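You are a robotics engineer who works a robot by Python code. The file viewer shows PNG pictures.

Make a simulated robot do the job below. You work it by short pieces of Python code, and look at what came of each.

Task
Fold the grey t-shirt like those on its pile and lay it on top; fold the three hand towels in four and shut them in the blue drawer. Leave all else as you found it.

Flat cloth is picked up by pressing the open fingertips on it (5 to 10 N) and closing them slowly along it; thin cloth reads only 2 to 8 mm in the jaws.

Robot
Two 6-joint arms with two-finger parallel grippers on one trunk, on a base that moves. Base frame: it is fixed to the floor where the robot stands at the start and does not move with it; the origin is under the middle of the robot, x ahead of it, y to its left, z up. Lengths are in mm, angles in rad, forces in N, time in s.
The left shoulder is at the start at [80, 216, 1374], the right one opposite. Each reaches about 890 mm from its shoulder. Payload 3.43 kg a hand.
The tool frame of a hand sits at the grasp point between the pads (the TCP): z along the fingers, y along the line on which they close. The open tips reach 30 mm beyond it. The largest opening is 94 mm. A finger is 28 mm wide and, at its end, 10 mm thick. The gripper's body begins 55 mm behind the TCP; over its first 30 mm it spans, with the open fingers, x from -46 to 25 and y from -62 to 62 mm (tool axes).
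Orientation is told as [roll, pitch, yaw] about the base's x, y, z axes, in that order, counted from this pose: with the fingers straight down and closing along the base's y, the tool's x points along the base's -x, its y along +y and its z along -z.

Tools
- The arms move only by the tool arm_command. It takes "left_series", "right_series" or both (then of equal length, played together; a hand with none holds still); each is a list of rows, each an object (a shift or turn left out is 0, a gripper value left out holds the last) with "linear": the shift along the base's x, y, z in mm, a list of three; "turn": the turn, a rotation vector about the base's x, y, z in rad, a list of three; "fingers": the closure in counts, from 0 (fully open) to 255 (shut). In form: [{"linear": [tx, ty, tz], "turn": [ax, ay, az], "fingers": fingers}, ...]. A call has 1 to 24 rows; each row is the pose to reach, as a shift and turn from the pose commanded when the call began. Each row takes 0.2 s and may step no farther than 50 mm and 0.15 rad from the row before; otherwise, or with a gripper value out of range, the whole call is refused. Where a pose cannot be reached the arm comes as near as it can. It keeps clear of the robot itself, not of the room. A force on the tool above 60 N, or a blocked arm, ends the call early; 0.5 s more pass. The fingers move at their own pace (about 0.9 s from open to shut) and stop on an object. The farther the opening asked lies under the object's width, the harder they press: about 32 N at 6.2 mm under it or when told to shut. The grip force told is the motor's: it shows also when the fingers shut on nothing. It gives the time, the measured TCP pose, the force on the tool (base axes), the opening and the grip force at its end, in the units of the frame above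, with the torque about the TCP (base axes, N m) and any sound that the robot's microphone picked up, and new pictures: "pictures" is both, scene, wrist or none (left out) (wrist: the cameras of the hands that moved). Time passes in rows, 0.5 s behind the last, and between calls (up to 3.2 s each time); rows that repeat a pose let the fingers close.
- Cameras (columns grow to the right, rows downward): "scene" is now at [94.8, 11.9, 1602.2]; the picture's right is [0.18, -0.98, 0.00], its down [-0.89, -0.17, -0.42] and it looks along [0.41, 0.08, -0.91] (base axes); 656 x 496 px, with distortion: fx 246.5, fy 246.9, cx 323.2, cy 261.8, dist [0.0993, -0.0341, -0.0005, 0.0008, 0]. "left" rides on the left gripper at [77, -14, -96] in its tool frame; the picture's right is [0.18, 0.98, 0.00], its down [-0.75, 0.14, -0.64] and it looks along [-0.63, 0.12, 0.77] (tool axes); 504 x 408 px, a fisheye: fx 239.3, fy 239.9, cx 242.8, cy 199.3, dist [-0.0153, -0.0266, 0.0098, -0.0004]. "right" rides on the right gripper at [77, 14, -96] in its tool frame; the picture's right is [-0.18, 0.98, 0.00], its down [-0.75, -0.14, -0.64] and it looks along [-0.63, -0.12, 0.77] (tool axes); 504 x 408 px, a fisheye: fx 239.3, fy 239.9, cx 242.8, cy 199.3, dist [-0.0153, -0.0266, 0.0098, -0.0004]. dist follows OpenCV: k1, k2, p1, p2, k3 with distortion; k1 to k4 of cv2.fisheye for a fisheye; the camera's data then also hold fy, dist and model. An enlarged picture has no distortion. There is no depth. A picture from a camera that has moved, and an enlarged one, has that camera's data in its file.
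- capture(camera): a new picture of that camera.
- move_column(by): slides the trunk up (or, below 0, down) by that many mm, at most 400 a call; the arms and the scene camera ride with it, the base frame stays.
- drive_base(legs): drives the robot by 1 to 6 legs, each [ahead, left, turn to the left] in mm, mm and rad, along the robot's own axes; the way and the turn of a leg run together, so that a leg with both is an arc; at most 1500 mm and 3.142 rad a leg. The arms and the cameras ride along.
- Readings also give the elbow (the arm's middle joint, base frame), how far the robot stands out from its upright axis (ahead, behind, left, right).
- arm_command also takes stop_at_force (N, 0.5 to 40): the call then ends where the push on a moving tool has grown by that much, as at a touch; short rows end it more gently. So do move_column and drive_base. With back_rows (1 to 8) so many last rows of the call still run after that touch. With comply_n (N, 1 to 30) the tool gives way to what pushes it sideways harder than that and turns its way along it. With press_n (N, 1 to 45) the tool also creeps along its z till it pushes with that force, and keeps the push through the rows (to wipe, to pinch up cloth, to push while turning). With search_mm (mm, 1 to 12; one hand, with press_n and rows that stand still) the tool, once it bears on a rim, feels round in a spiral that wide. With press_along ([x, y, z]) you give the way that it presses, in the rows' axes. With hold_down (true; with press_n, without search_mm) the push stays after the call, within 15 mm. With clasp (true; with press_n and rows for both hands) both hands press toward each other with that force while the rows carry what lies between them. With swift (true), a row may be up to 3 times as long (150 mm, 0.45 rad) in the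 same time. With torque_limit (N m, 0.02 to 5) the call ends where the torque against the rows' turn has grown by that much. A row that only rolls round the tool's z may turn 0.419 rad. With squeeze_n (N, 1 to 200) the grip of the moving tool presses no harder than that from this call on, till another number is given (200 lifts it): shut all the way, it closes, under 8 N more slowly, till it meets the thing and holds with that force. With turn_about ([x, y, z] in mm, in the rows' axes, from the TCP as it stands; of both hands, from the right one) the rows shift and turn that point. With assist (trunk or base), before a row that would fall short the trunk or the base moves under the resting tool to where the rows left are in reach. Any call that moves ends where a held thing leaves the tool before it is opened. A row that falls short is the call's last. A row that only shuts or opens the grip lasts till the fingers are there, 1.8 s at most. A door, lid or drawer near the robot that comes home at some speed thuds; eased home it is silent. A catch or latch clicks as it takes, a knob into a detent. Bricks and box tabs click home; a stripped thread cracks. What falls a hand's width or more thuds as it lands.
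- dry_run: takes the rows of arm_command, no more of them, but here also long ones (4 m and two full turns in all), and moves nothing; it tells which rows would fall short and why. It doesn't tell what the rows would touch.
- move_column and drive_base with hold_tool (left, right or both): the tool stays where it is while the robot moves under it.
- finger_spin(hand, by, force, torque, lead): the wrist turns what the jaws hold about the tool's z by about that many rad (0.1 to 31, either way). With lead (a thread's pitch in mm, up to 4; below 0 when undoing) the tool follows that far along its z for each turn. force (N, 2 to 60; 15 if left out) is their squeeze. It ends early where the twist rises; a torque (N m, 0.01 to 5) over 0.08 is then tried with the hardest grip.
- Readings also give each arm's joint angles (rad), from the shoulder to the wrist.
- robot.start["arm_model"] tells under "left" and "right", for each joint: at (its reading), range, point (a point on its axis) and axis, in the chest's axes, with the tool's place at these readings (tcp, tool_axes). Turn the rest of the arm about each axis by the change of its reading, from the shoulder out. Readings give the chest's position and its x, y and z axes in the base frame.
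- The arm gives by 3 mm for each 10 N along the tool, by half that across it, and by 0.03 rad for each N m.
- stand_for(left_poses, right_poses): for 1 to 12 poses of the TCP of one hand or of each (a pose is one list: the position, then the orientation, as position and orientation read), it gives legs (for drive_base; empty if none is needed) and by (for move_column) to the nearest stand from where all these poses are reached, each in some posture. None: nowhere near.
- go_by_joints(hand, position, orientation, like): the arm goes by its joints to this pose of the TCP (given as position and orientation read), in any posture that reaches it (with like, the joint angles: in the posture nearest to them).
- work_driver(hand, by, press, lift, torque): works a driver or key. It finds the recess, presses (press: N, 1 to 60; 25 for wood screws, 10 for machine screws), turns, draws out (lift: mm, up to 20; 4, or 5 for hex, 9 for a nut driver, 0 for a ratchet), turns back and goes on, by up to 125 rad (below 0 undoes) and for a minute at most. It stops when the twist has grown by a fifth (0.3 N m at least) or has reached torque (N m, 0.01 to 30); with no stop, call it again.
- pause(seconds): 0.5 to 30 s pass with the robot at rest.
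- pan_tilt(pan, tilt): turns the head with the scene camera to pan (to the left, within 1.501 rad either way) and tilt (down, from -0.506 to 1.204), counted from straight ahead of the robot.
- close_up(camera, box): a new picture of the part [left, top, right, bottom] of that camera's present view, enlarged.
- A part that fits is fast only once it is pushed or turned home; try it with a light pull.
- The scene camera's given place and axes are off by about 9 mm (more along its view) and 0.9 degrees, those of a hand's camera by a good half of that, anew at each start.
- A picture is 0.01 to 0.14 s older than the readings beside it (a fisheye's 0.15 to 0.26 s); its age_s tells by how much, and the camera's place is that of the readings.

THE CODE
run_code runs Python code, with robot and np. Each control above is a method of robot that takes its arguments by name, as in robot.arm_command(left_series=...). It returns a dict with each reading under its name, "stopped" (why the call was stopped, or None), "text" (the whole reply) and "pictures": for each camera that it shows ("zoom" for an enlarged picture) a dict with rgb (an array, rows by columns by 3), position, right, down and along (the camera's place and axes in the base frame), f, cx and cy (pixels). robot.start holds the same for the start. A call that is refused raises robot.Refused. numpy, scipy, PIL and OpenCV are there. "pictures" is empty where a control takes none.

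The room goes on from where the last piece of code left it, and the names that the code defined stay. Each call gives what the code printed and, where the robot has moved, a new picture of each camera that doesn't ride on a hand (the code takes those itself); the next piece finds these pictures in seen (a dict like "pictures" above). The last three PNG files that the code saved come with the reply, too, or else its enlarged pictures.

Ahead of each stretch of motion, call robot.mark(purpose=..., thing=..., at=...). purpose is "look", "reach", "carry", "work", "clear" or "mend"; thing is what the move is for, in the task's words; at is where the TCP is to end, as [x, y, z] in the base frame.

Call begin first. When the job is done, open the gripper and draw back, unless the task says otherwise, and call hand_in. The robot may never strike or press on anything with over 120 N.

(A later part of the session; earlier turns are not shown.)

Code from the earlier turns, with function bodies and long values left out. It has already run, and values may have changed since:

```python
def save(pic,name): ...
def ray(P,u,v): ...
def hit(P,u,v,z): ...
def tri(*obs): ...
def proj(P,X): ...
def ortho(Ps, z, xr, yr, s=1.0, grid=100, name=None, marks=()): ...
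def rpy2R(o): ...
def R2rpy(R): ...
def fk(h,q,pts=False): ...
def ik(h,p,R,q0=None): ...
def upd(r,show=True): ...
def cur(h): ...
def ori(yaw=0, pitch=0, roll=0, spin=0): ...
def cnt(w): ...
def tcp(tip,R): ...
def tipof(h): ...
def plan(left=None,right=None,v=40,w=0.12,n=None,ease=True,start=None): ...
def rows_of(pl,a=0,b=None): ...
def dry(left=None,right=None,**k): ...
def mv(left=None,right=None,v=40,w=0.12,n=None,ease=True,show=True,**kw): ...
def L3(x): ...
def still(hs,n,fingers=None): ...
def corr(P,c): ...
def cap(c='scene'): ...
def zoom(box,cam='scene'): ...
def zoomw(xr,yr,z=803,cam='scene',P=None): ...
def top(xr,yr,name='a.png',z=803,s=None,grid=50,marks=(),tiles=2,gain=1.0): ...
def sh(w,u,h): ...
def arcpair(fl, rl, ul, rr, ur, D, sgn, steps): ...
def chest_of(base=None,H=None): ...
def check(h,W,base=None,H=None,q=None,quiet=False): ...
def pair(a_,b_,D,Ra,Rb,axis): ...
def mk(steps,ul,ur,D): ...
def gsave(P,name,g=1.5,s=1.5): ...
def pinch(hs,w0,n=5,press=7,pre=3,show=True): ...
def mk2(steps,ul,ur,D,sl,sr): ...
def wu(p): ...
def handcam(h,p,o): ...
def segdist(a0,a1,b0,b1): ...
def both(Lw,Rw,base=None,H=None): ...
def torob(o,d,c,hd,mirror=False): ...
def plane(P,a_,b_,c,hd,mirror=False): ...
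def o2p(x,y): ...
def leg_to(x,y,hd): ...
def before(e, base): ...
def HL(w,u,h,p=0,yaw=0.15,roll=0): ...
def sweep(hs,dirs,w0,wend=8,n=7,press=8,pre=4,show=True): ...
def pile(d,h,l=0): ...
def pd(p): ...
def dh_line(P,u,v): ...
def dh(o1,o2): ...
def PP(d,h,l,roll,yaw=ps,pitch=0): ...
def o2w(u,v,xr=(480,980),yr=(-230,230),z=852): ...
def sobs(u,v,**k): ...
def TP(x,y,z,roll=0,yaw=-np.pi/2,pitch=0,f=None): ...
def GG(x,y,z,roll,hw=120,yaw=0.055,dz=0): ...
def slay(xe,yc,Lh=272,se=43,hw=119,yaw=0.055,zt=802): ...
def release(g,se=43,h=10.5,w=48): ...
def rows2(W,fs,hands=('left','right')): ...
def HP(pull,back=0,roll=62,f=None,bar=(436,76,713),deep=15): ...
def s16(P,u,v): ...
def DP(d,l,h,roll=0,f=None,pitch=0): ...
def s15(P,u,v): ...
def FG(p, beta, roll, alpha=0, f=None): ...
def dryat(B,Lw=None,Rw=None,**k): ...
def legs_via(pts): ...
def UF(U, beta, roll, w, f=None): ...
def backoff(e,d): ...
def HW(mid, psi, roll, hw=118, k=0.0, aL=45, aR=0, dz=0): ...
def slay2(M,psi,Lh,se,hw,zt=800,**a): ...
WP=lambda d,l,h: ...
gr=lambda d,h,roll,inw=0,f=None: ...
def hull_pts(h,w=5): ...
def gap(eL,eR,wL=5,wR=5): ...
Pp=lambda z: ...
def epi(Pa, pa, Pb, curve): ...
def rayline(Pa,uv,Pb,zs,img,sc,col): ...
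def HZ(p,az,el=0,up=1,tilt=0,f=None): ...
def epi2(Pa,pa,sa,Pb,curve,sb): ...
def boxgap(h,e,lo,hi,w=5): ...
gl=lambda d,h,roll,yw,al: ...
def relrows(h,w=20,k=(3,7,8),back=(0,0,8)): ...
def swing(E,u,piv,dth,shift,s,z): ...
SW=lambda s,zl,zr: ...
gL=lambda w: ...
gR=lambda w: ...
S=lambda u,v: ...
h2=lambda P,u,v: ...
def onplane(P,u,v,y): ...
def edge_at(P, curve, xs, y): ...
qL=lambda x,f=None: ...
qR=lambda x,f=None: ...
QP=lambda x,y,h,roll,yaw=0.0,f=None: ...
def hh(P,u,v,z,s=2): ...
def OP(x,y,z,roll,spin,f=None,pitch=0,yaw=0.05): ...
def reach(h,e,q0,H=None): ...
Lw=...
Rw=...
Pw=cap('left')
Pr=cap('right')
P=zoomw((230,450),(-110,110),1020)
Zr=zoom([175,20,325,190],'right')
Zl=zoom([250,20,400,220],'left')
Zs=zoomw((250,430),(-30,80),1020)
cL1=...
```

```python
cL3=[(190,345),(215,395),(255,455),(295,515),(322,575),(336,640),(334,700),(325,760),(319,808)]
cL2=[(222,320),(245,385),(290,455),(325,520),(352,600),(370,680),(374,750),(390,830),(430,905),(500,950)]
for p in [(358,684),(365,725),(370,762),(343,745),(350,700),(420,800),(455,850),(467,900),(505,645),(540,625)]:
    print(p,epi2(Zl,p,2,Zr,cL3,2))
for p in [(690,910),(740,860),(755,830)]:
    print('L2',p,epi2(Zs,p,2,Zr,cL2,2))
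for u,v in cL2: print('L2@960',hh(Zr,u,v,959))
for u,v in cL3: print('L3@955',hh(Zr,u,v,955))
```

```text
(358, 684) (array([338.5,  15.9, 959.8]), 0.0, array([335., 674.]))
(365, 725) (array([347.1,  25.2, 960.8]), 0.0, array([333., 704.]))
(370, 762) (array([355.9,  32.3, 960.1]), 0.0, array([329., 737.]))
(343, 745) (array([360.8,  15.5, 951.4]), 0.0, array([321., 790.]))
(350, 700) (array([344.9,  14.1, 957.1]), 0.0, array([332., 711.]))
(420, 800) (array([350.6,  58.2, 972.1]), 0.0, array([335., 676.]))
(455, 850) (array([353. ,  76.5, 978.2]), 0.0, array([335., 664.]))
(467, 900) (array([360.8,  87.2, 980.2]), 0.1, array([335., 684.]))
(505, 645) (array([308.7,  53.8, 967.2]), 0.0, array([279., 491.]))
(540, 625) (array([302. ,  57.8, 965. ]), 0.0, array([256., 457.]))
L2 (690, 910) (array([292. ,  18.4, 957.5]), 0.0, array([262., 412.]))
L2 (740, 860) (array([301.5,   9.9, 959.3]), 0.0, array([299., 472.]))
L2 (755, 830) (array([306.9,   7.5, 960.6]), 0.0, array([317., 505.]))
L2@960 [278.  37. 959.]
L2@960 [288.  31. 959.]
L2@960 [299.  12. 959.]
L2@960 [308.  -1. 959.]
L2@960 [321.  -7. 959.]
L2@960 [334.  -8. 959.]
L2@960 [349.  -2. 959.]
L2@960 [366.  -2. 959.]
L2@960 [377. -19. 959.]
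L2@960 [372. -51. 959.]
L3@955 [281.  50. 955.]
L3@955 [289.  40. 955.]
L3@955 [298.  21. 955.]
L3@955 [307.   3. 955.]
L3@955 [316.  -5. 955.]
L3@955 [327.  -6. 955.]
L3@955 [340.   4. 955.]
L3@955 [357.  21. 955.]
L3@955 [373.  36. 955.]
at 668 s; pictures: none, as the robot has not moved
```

```python
def FP(y,z,r,w,x=336):
    n=np.array([np.cos(np.radians(r)),np.sin(np.radians(r))]);c=np.array([y,z])+w/2*n
    return OP(x,c[0],c[1],r,0,f=w)
S=[FP(-5,926,123,90,x=339),FP(42,950,130,90),FP(44,980,130,88)]
S2=[FP(22,1001,128,70),FP(-3,1019,125,48),FP(-24,1030,122,26)]
check('right',S+S2);eL=cur('left');print([gap(eL,e) for e in S+S2])
robot.mark(purpose='reach',thing='orange hand towel',at=L3(S[-1][0]))
r=mv(right=S,v=22)
Zr=zoom([150,20,380,280],'right');gsave(Zr,'c.png',1.1,2)
Zl=zoom([230,20,420,240],'left');gsave(Zl,'b.png',1.1,2)
Zs=zoomw((250,430),(-60,80),1020);gsave(Zs,'a.png',1.3,2)
```

```text
right [340.3, -54.6, 947.4] err 0.0 [ 0.16  0.25  0.    0.95  2.08 -1.89 -0.24] elbow [  67. -197.  984.] wrist [ 349. -226.  836.]
right [337.1, -9.9, 965.2] err 0.0 [ 0.01  0.23  0.    0.97  2.23 -1.81 -0.28] elbow [  62. -179.  982.] wrist [ 345. -167.  833.]
right [337.1, -7.2, 994.4] err 0.0 [ 0.    0.19  0.    1.13  2.25 -1.73 -0.19] elbow [  47. -179.  977.] wrist [ 345. -164.  863.]
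right [337.2, -23.2, 1010.1] err 0.0 [ 0.05  0.17  0.    1.23  2.22 -1.72 -0.11] elbow [  39. -184.  975.] wrist [ 345. -184.  884.]
right [337.2, -41.3, 1021.5] err 0.0 [ 0.12  0.15  0.    1.31  2.17 -1.72 -0.02] elbow [  34. -190.  974.] wrist [ 346. -209.  904.]
right [337.3, -56.3, 1025.1] err 0.0 [ 0.17  0.15  0.    1.35  2.13 -1.74  0.03] elbow [  33. -194.  974.] wrist [ 346. -230.  916.]
[132.5, 91.9, 66.6, 67.8, 75.8, 86.9]
t=670.0 stop=None base=[-150.9, 27.0, 0.054] chest=[-148.8, 26.9, 1326.2]
 left: p=[343.9, 70.7, 1099.8] o=[-1.007, -0.003, 0.051] F=[0.8, 0.4, 1.8] w=8.1 g=25.2 q=[-0.059, 0.384, 0.0, 2.0, 1.126, -1.932, 0.744]
 right: p=[337.2, -6.9, 994.8] o=[2.271, 0.002, 0.049] F=[-0.2, -3.4, -0.8] w=87.0 g=0.1 q=[0.002, 0.188, 0.0, 1.133, 2.257, -1.728, -0.194]
 right joints allow a turn about the tool's z of: [3.142, -2.793]
 stops so far: 1
at 670 s; pictures: scene, c.png, b.png, a.png
```

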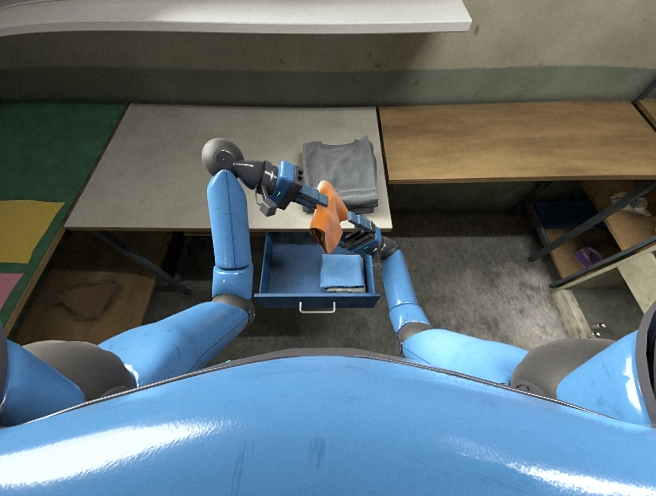

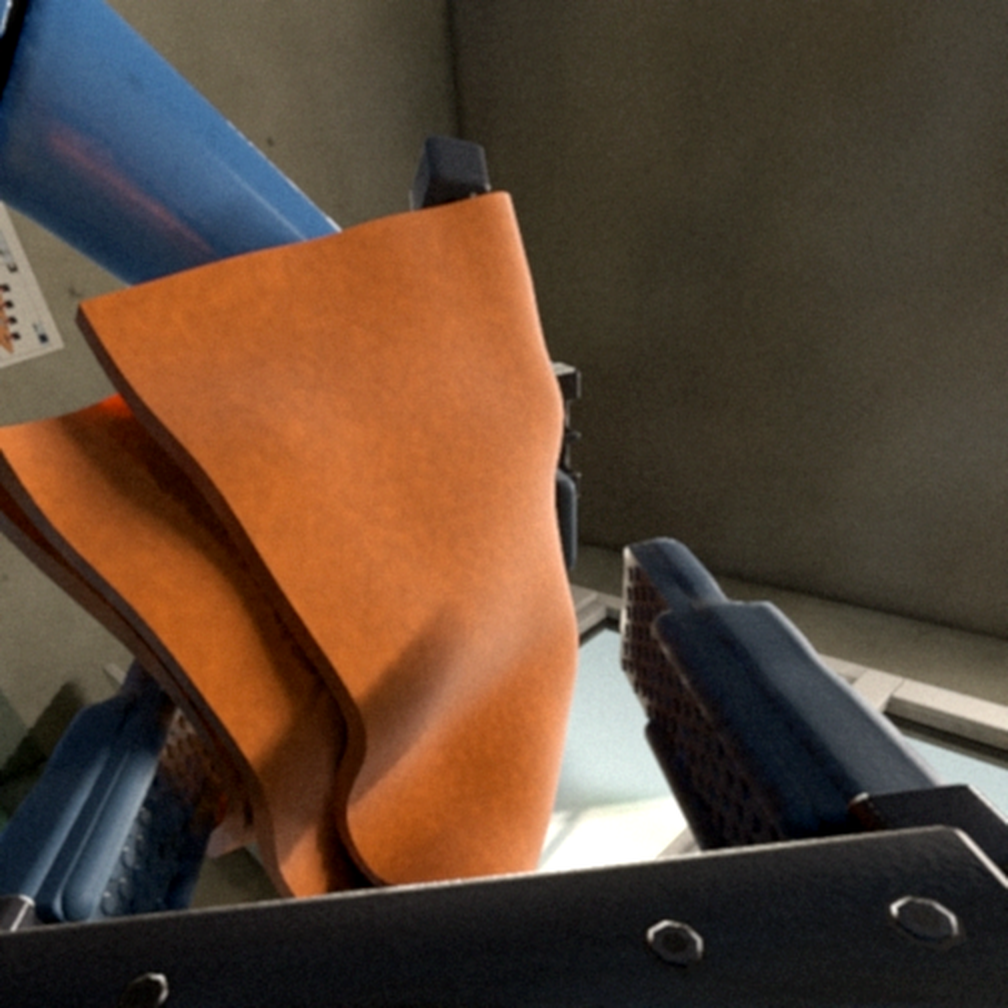

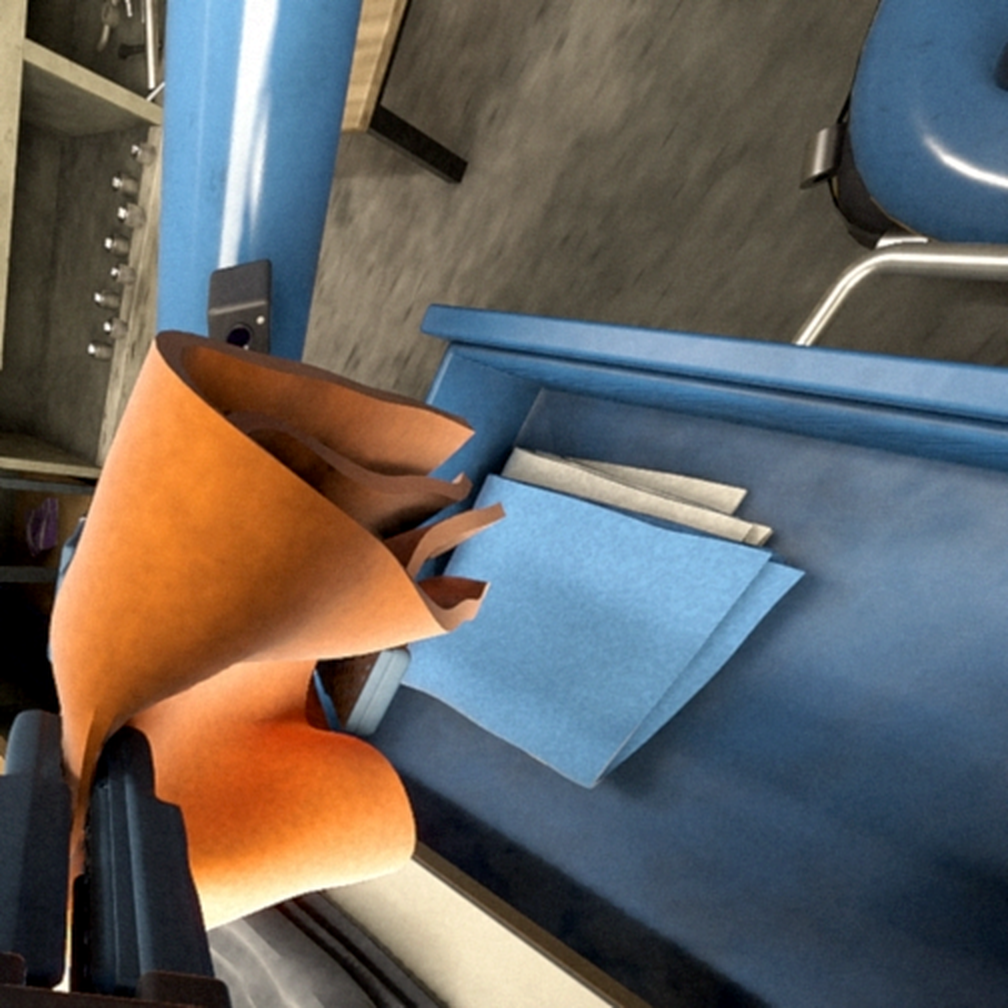

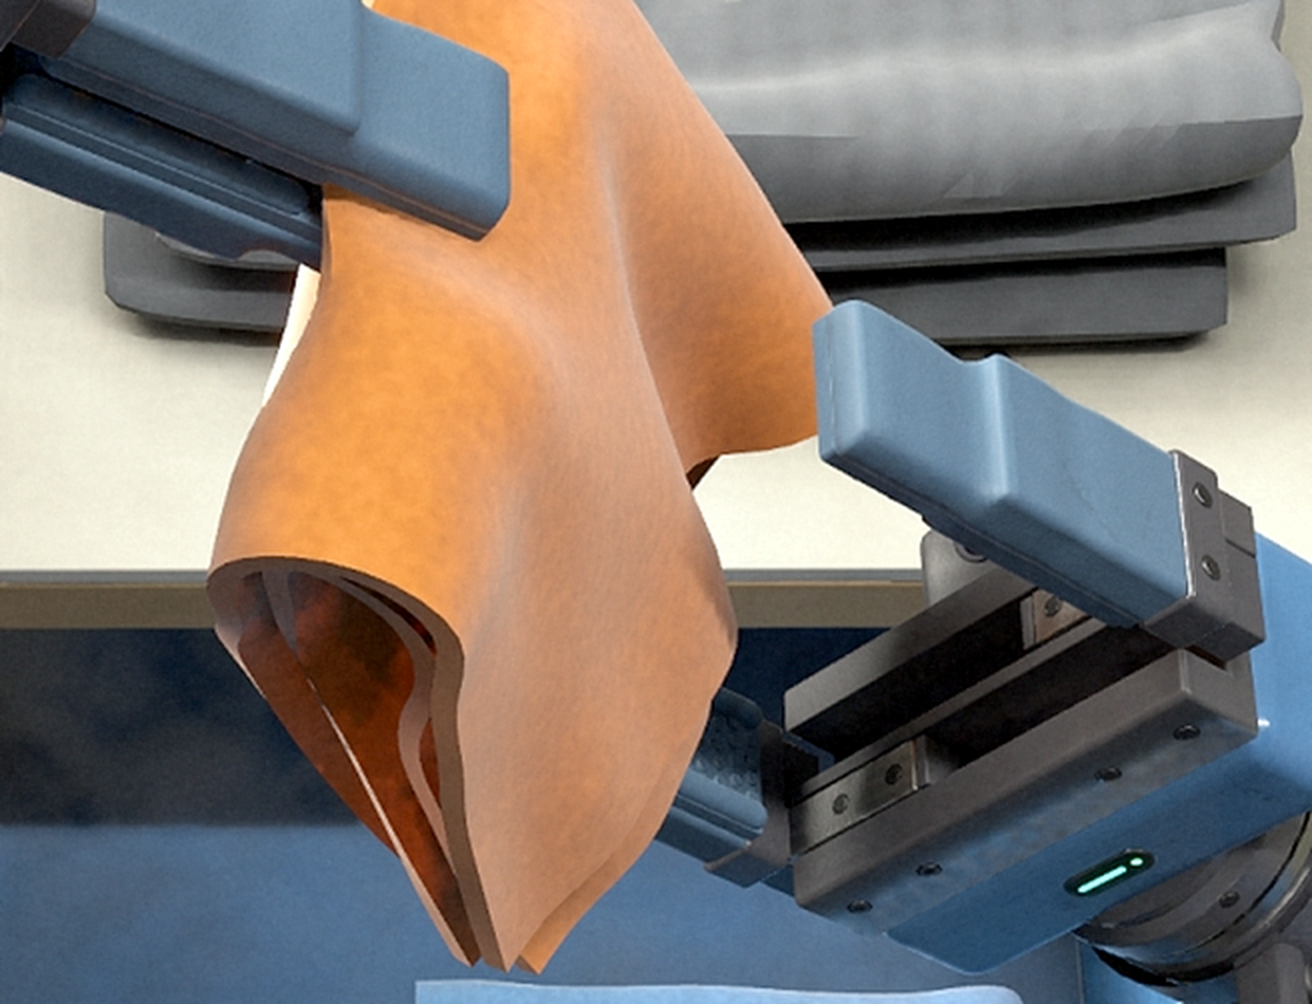

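```python
S2=[FP(24,1001,128,72,x=338),FP(-1,1019,125,50,x=340),FP(-21,1031,122,28,x=341)]
r=mv(right=S2,v=14)
print(tipof('right'),np.linalg.norm(tipof('right')-tipof('left')))
Zr=zoom([130,0,380,280],'right');gsave(Zr,'c.png',1.1,2)
Zl=zoom([190,10,400,240],'left');gsave(Zl,'b.png',1.1,2)
Zs=zoomw((250,440),(-80,80),1050);gsave(Zs,'a.png',1.3,2)
```

```text
t=671.7 stop=None base=[-150.9, 27.0, 0.054] chest=[-148.7, 26.8, 1326.2]
 left: p=[344.0, 70.5, 1099.7] o=[-1.009, -0.003, 0.051] F=[0.8, 0.1, 1.8] w=8.1 g=25.1 q=[-0.059, 0.384, 0.0, 2.0, 1.126, -1.93, 0.744]
 right: p=[342.6, -54.1, 1026.6] o=[2.131, -0.002, 0.049] F=[-1.9, -1.1, -0.3] w=27.9 g=0.1 q=[0.159, 0.166, 0.0, 1.342, 2.128, -1.737, 0.026]
 right joints allow a turn about the tool's z of: [2.967, -2.967]
 stops so far: 1
[ 341.323  -28.718 1042.541] 84.66225746873401
at 672 s; pictures: scene, c.png, b.png, a.png
```

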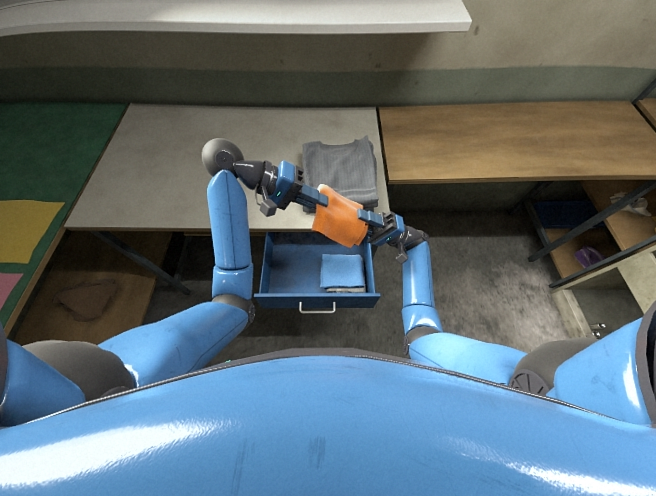

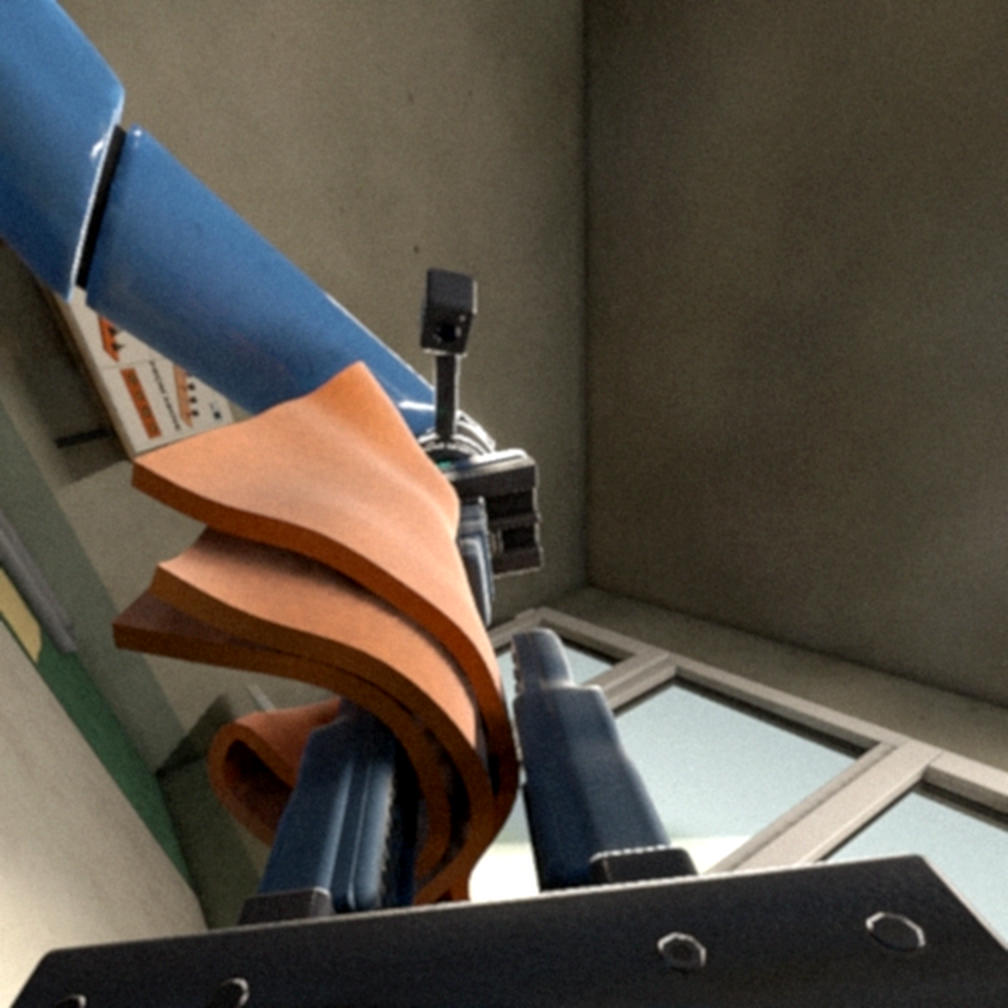

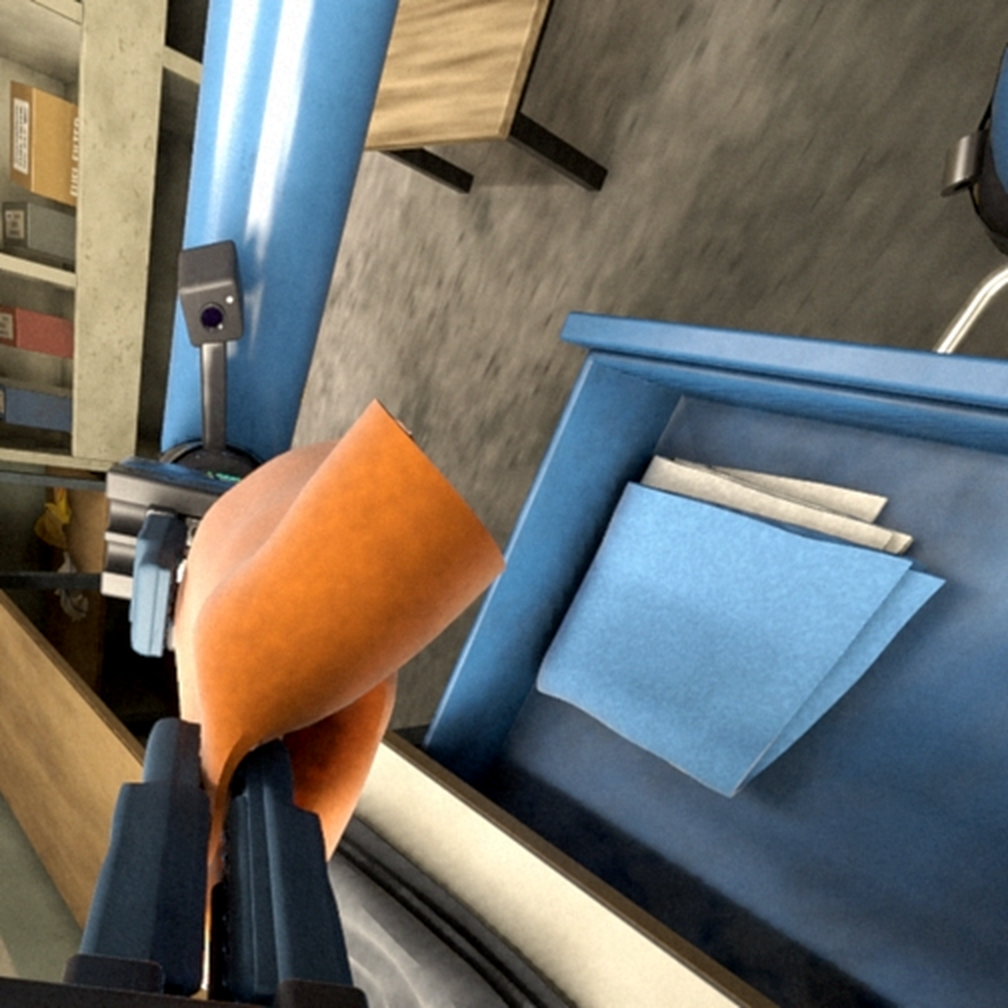

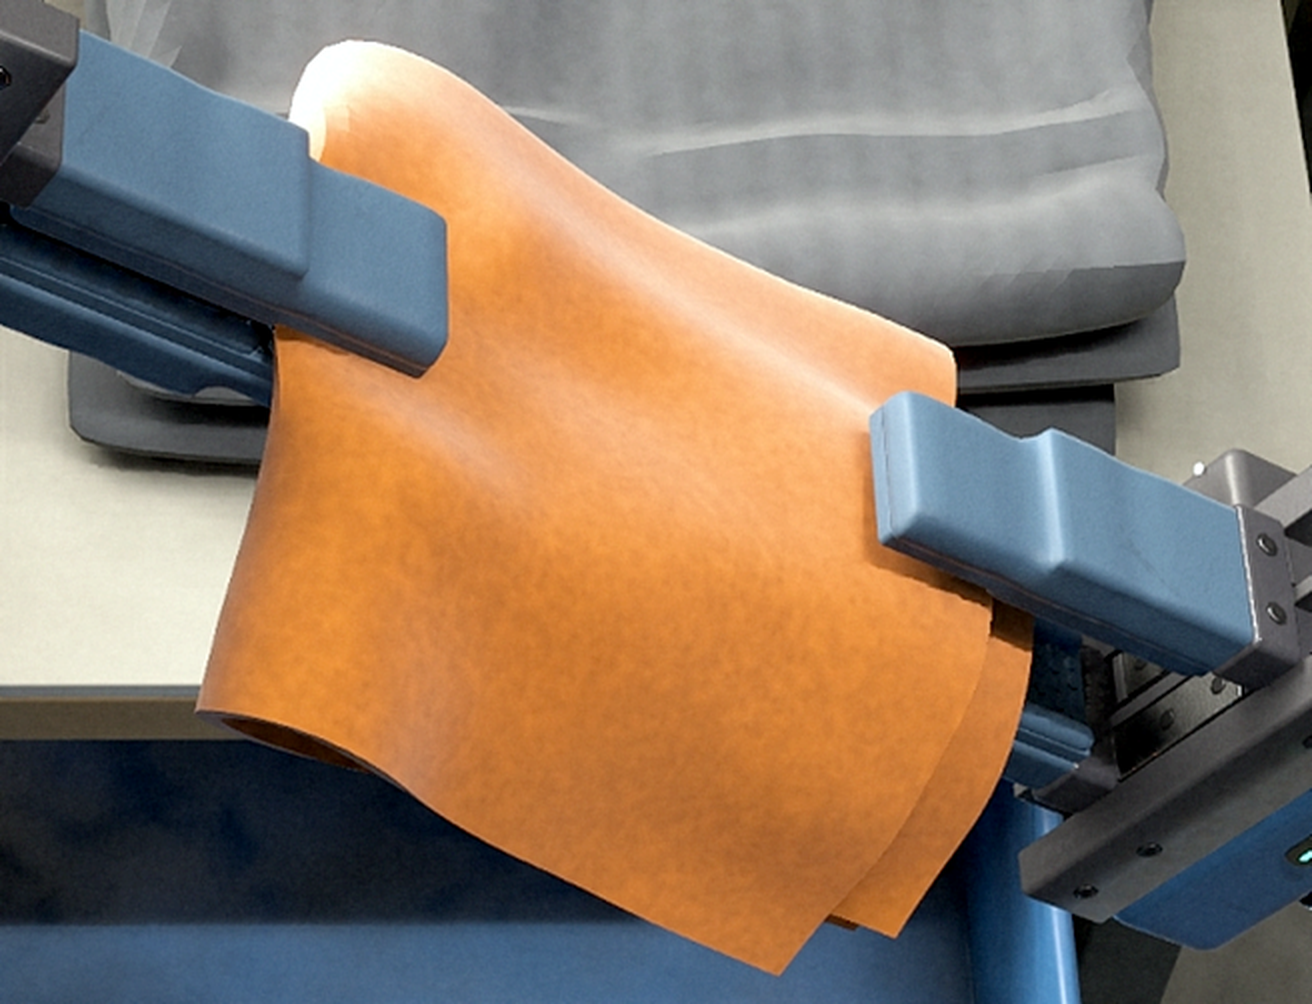

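```python
Zr=zoom([150,130,290,260],'right');gsave(Zr,'c.png',1.5,2)
Zr2=zoom([195,175,275,255],'right');gsave(Zr2,'b.png',1.8,2)
Zs=zoomw((260,350),(-80,0),1020);gsave(Zs,'a.png',1.5,2)
```

```text
at 672 s; pictures: c.png, b.png, a.png
```

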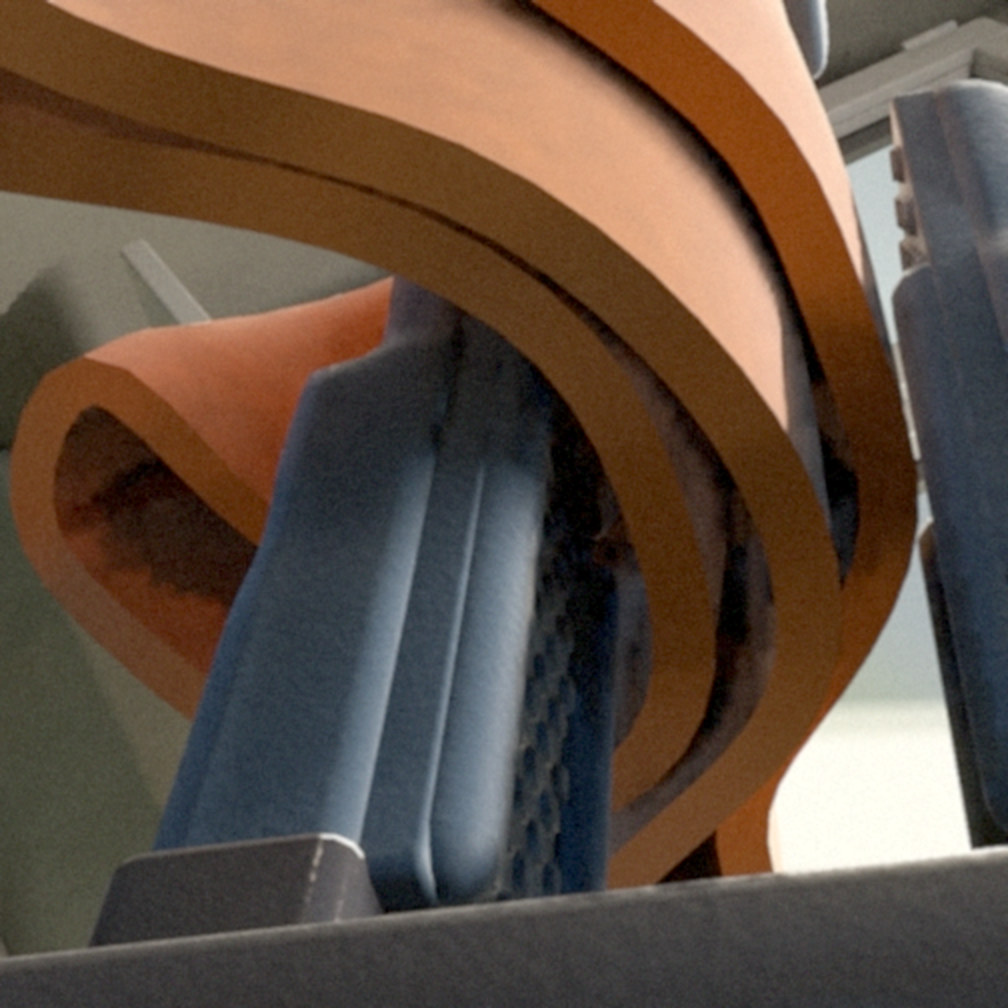

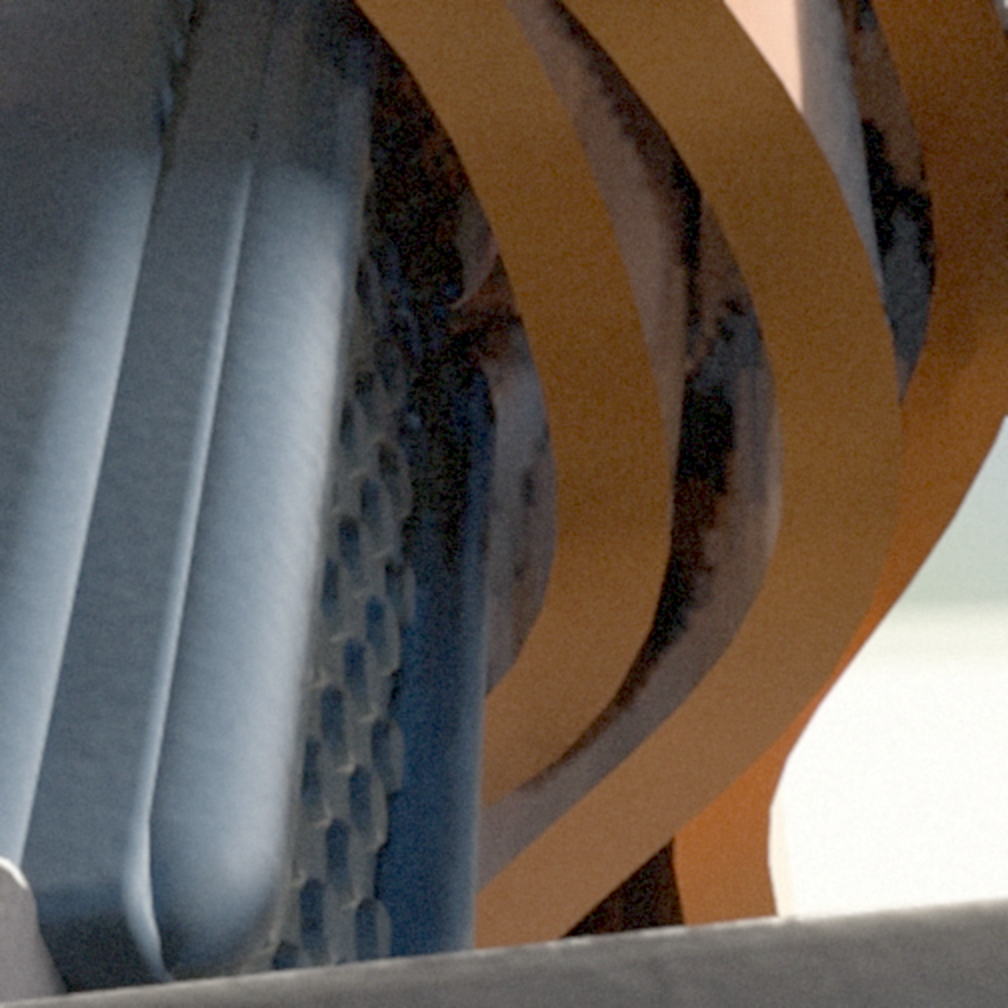

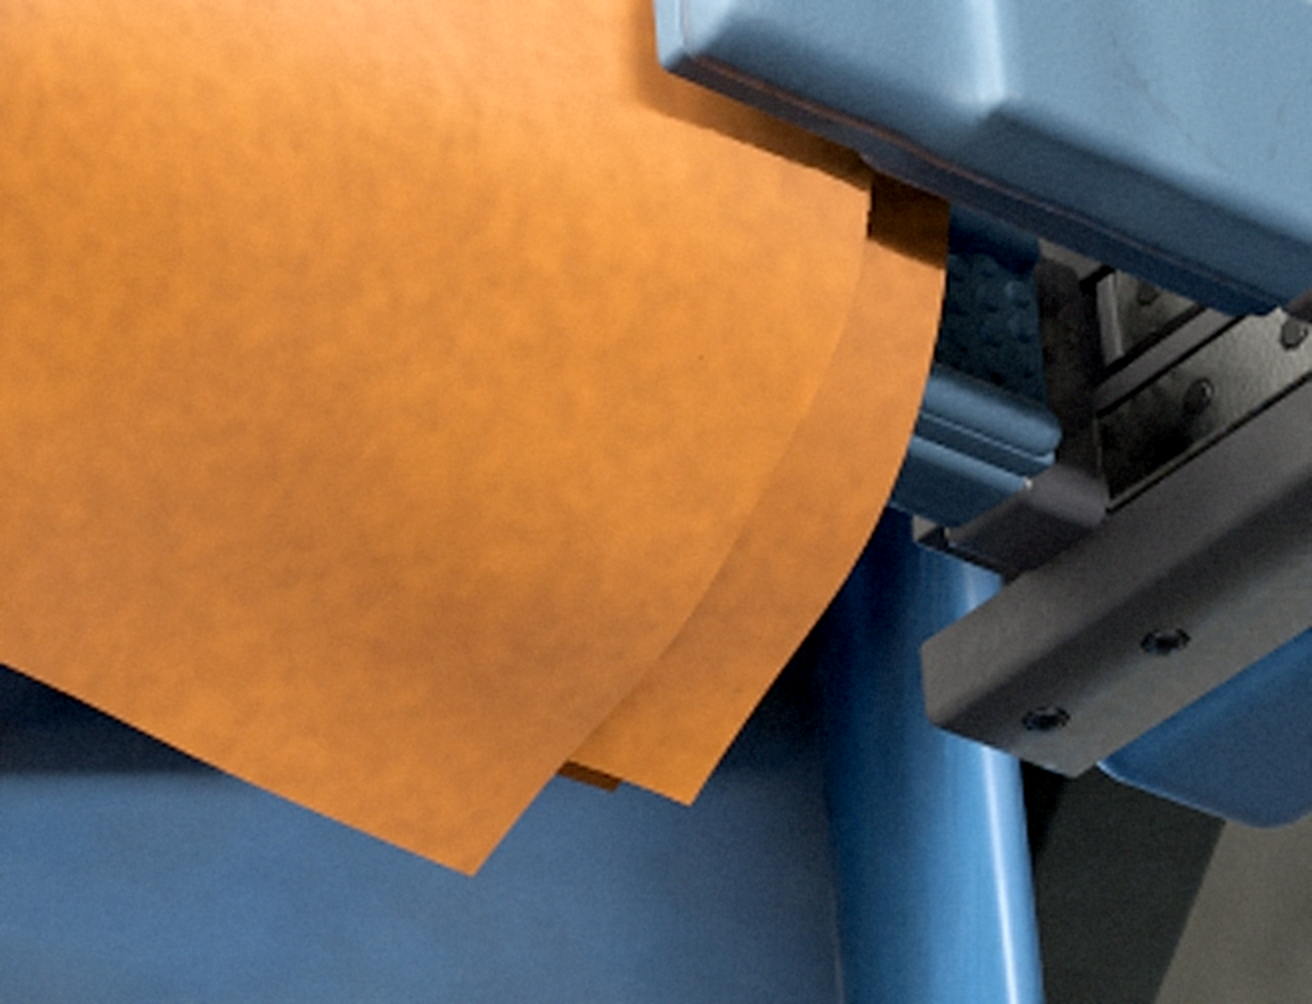

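```python
pR,RR=cur('right')
print(RR.round(2))
def toolhit(P,u,v,axis,val):
    o,d=ray(P,u/2,v/2);o=RR.T@(o-pR);d=RR.T@d;return (o+d*(val-o[axis])/d[axis]).round(1)
s=-np.sign(RR[2,1])
for uv in [(452,305),(450,335),(495,255),(470,365),(372,60),(520,325)]:
    print(uv,toolhit(Zr2,*uv,1,s*14),toolhit(Zr2,*uv,1,s*11))
print('L3 edge at x=0,±14',[toolhit(Zr2,u,v,0,0) for u,v in [(555,450),(550,580),(520,660)]])
print('corners',[RR.T@(tri(h2(Zs,*a),h2(Zr0,*b))[0]-pR) for a,b in [((472,876),(135,462)),((692,804),(160,568)),((616,790),(115,630))]] if 'Zr0' in globals() else '')
Zr0=zoom([130,0,380,280],'right')
for a,b in [((472,876),(135,462)),((692,804),(160,568)),((616,790),(115,630))]:
    X,e=tri(h2(Zs,*a),h2(Zr0,*b));print(X,e,(RR.T@(X-pR)).round())
Zl=zoom([230,60,330,200],'left');gsave(Zl,'b.png',1.3,2)
```

```text
[[-1.    0.02 -0.04]
 [-0.05 -0.53  0.85]
 [-0.    0.85  0.53]]
(452, 305) [ -6.7 -14.    4.9] [  4.4 -11.   -8.8]
(450, 335) [ -6.8 -14.    2.9] [  4.4 -11.  -10.5]
(495, 255) [-14.1 -14.   17.4] [ -1.9 -11.    1.9]
(470, 365) [-10.6 -14.    5.2] [  1.2 -11.   -8.6]
(372, 60) [  8.2 -14.    2.6] [ 17.3 -11.  -10.8]
(520, 325) [-20.2 -14.   19.2] [ -7.1 -11.    3.4]
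L3 edge at x=0,±14 [array([  0. ,  -7.8, -12.7]), array([  0. ,  -7.9, -19.5]), array([  0. ,  -8.9, -23.3])]
corners 
[276.8 -25.8 993.7] [0.5, 0.5] [ 64. -44.   9.]
[289.  -47.7 988.6] [0.4, 0.4] [ 53. -37. -12.]
[296.2 -41.5 978.9] [0.4, 0.4] [ 46. -48. -13.]
at 672 s; pictures: b.png
```

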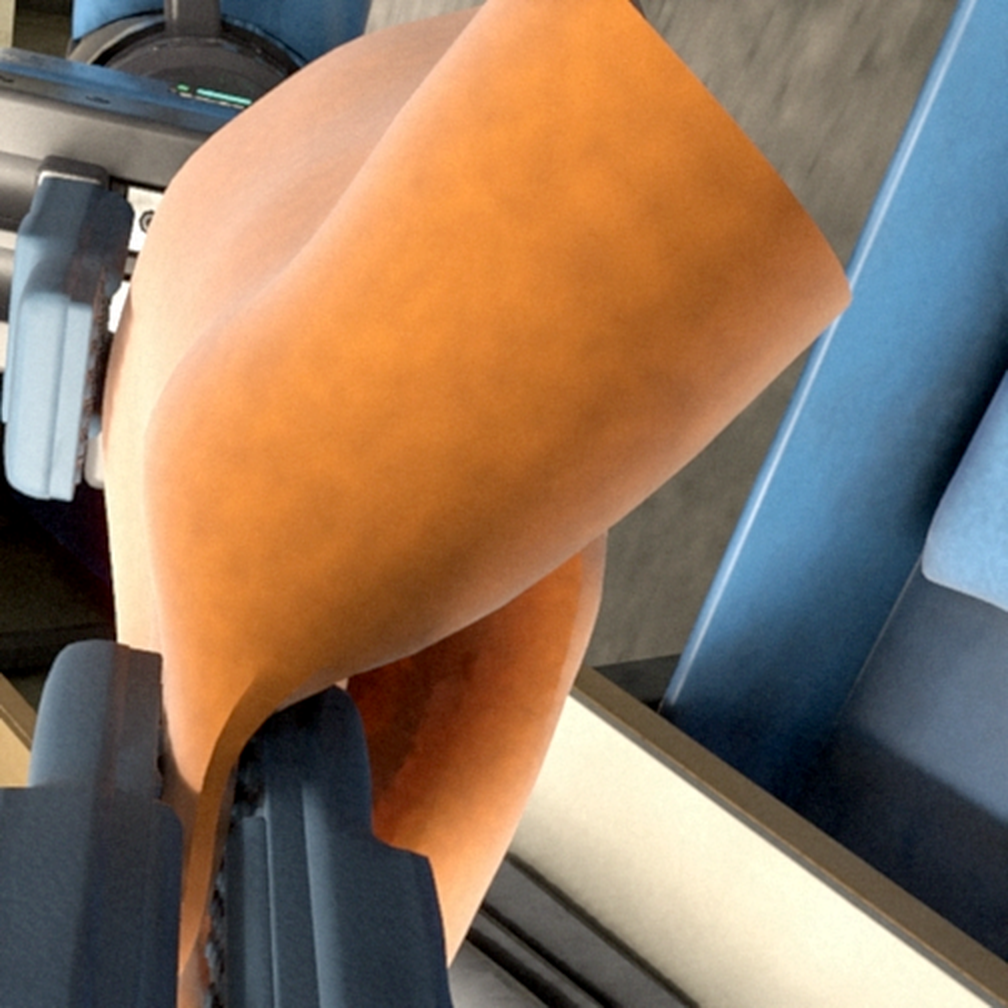

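```python
W=[(OP(341,-29.5,1040,122,0),),(OP(341,-30.5,1038,122,0),),(OP(341,-31,1037,122,0),),(OP(341,-31,1037,122,0),)]
r=upd(robot.arm_command(**rows2(W,[cnt(16),255,255,255],hands=('right',))))
Zr=zoom([130,0,380,280],'right');gsave(Zr,'c.png',1.1,2)
Zs=zoomw((250,440),(-80,80),1050);gsave(Zs,'a.png',1.3,2)
```

```text
t=674.2 stop=None base=[-150.9, 27.0, 0.054] chest=[-148.9, 26.8, 1326.2]
 left: p=[343.8, 70.1, 1099.6] o=[-1.009, -0.003, 0.051] F=[0.8, -1.1, 1.3] w=8.1 g=25.2 q=[-0.061, 0.382, 0.0, 2.0, 1.126, -1.93, 0.742]
 right: p=[342.2, -55.5, 1021.2] o=[2.126, 0.0, 0.052] F=[-2.1, -0.8, 1.2] w=11.1 g=32.4 q=[0.164, 0.169, 0.0, 1.323, 2.121, -1.751, 0.017]
 right joints allow a turn about the tool's z of: [2.967, -2.967]
 stops so far: 1
at 674 s; pictures: scene, c.png, a.png
```

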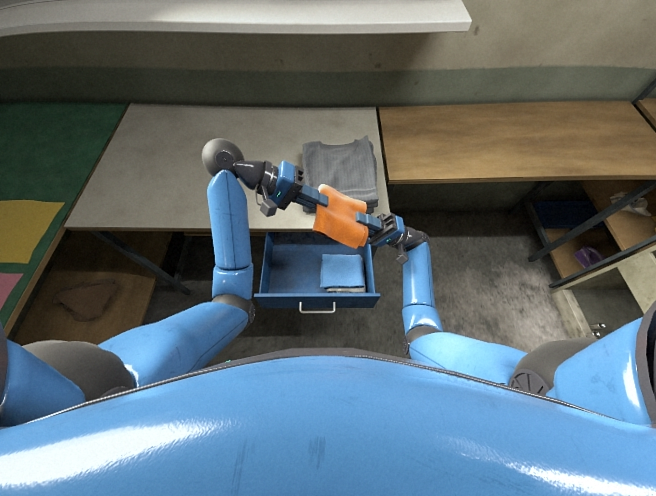

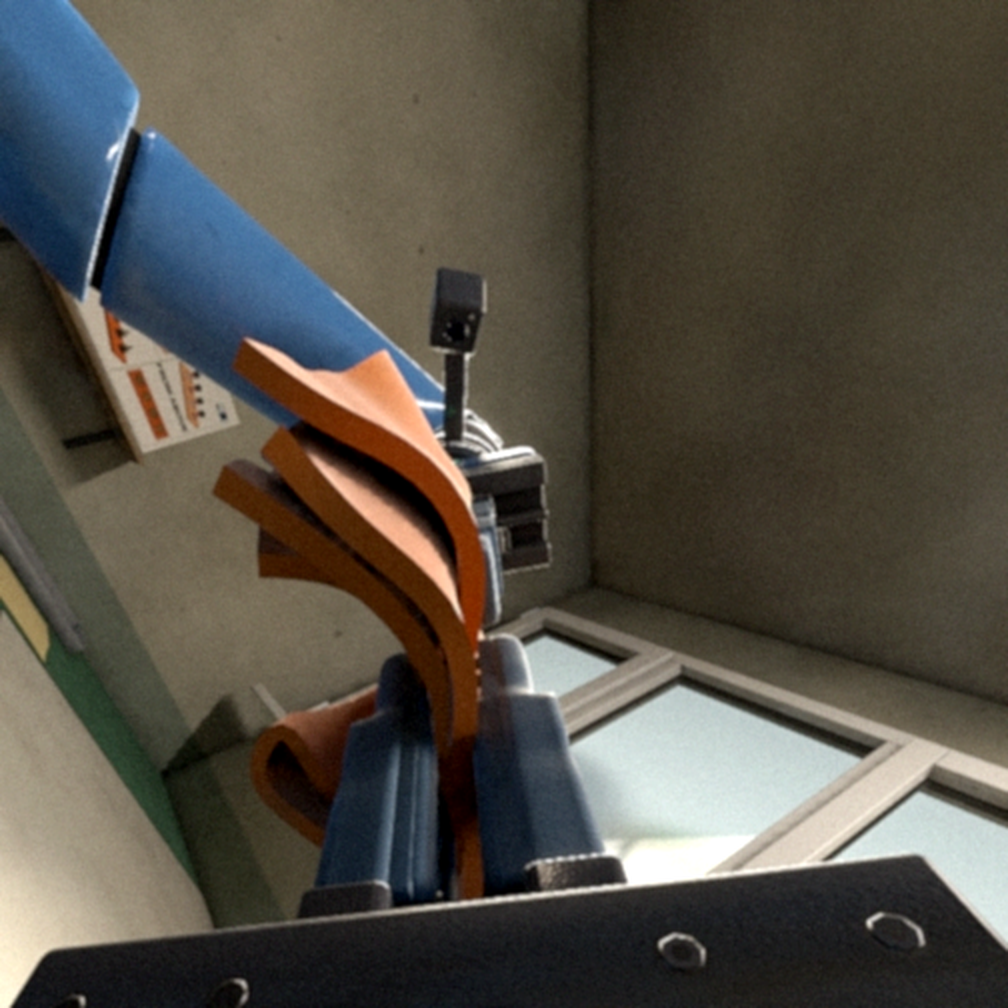

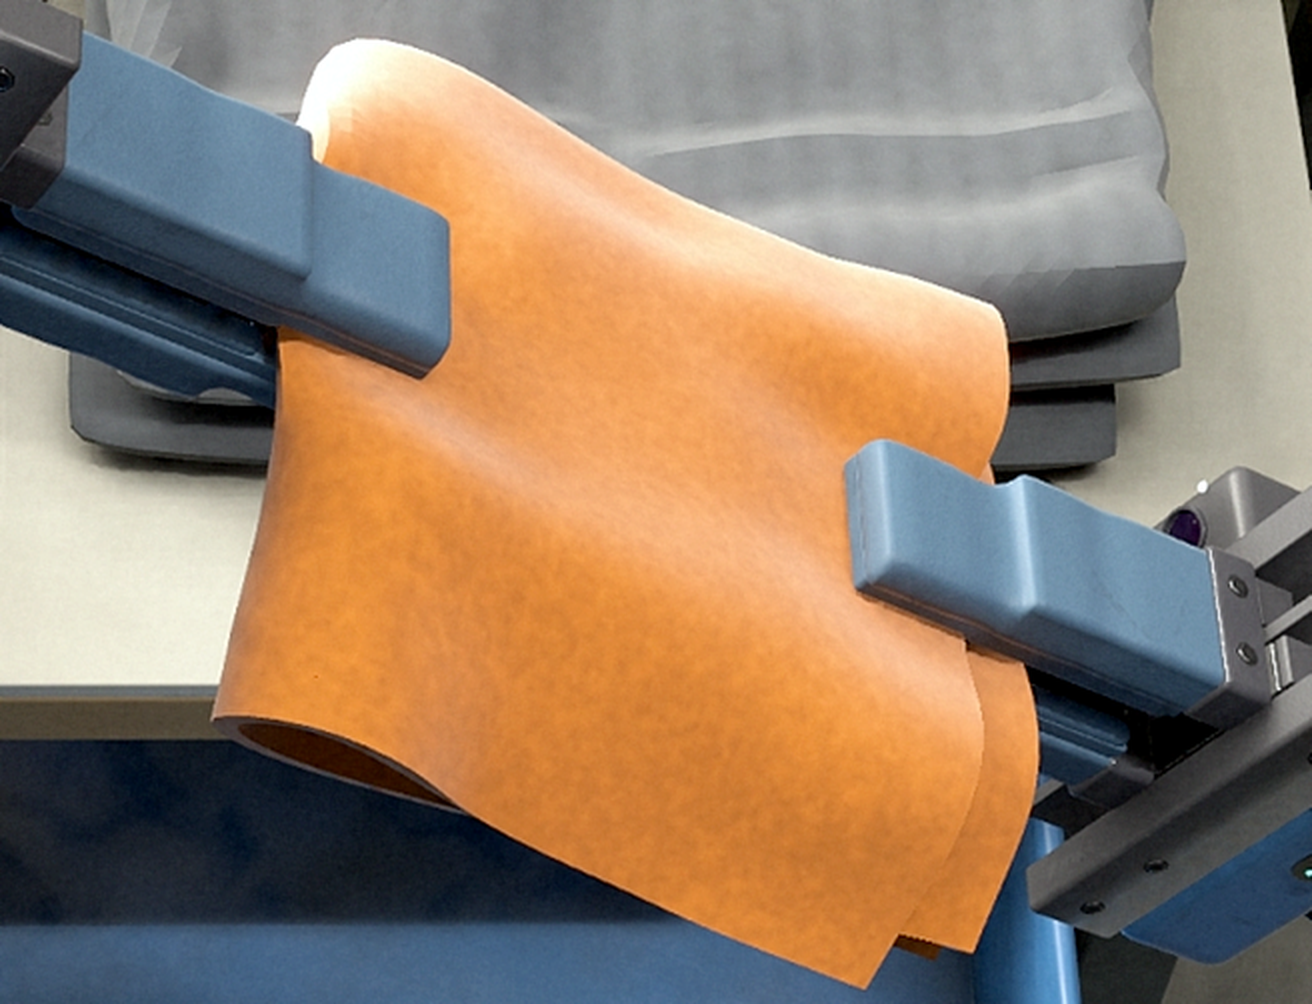

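```python
L1=[OP(345,54,1055,-70,0),OP(345,56,1028,-82,0)]
R1=[OP(341,-31,1037,104,0),OP(341,-31,1037,86,0)]
L2=[OP(343,130,1035,-82,0,f=40),OP(335,260,1010,-80,0),OP(320,400,930,-70,0)]
R2=[OP(341,-25,1030,76,0),OP(341,30,985,58,0),OP(341,130,900,44,0)]
R3=[OP(341,195,830,40,0),OP(341,212,790,40,0)]
R4=[OP(341,205,768,40,0),OP(341,165,750,40,0),OP(341,135,715,39,0),OP(341,120,678,38,0)]
check('left',L1+L2);check('right',R1+R2+R3+R4)
print([gap(a,b) for a,b in zip(L1+L2,R1+R2)])
for e in R3+R4:
    print(boxgap('right',e,(468,-200,775),(900,900,801),11),boxgap('right',e,(205,258,640),(600,275,756),11),boxgap('right',e,(200,-150,640),(232,290,769),11),boxgap('right',e,(280,-112,650),(425,60,699),11))
```

```text
left [343.6, 82.2, 1065.3] err 0.0 [ 0.01  0.27  0.    1.9   1.29 -1.78  0.57] elbow [ 51. 255. 987.] wrist [ 334.  275. 1135.]
left [343.5, 85.7, 1032.2] err 0.0 [ 0.05  0.2   0.    1.75  1.46 -1.67  0.37] elbow [ 26. 257. 978.] wrist [ 333.  288. 1061.]
left [341.5, 159.7, 1039.2] err 0.0 [ 0.22  0.23  0.    1.72  1.52 -1.83  0.36] elbow [ 35. 279. 983.] wrist [ 331.  362. 1068.]
left [333.5, 289.5, 1015.2] err 18.6 [ 0.49  0.3   0.    1.56  1.53 -2.01  0.23] elbow [ 42. 320. 992.] wrist [ 312.  483. 1046.]
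left [318.6, 428.2, 940.3] err 60.9 [ 0.71  0.44  0.    1.19  1.2  -2.01 -0.2 ] elbow [  54.  377. 1014.] wrist [284. 598. 994.]
right [342.5, -60.1, 1029.7] err 0.0 [ 0.23  0.17  0.    1.53  1.85 -1.76  0.19] elbow [  38. -202.  975.] wrist [ 352. -259.  980.]
right [342.5, -60.9, 1039.1] err 0.0 [ 0.25  0.2   0.    1.73  1.59 -1.82  0.35] elbow [  48. -205.  978.] wrist [ 353. -265. 1053.]
right [342.5, -54.1, 1037.3] err 0.0 [ 0.22  0.22  0.    1.81  1.44 -1.87  0.41] elbow [  55. -203.  980.] wrist [ 352. -253. 1087.]
right [342.3, 4.6, 1000.9] err 0.0 [ 0.02  0.22  0.    1.88  1.08 -1.85  0.46] elbow [  58. -180.  981.] wrist [ 351. -169. 1109.]
right [342.0, 109.2, 921.6] err 0.0 [-0.3   0.25  0.    1.7   0.73 -1.65  0.48] elbow [  60. -140.  984.] wrist [ 349.  -33. 1069.]
right [342.0, 175.7, 853.0] err 0.0 [-0.46  0.31  0.    1.43  0.62 -1.42  0.47] elbow [  70. -112.  993.] wrist [ 349.   44. 1010.]
right [342.0, 192.7, 813.0] err 0.0 [-0.49  0.34  0.    1.26  0.63 -1.29  0.41] elbow [  76. -104.  997.] wrist [349.  61. 970.]
right [342.0, 185.7, 791.0] err 0.0 [-0.48  0.34  0.    1.2   0.65 -1.24  0.36] elbow [  76. -106.  997.] wrist [349.  54. 948.]
right [342.0, 145.7, 773.0] err 0.0 [-0.4   0.29  0.    1.21  0.67 -1.26  0.27] elbow [  66. -124.  989.] wrist [349.  14. 930.]
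right [341.9, 116.1, 738.3] err 0.0 [-0.35  0.27  0.    1.13  0.68 -1.22  0.17] elbow [  66. -132.  988.] wrist [348. -13. 898.]
right [341.9, 101.6, 701.6] err 0.0 [-0.32  0.3   0.    0.97  0.7  -1.14  0.07] elbow [  76. -132.  991.] wrist [348. -25. 863.]
[85.2, 84.5, 150.0, 222.8, 259.6]
111 97 108 159
88 55 96 126
80 46 86 103
78 81 68 76
76 110 36 40
76 125 15 7
at 674 s; pictures: none, as the robot has not moved
```

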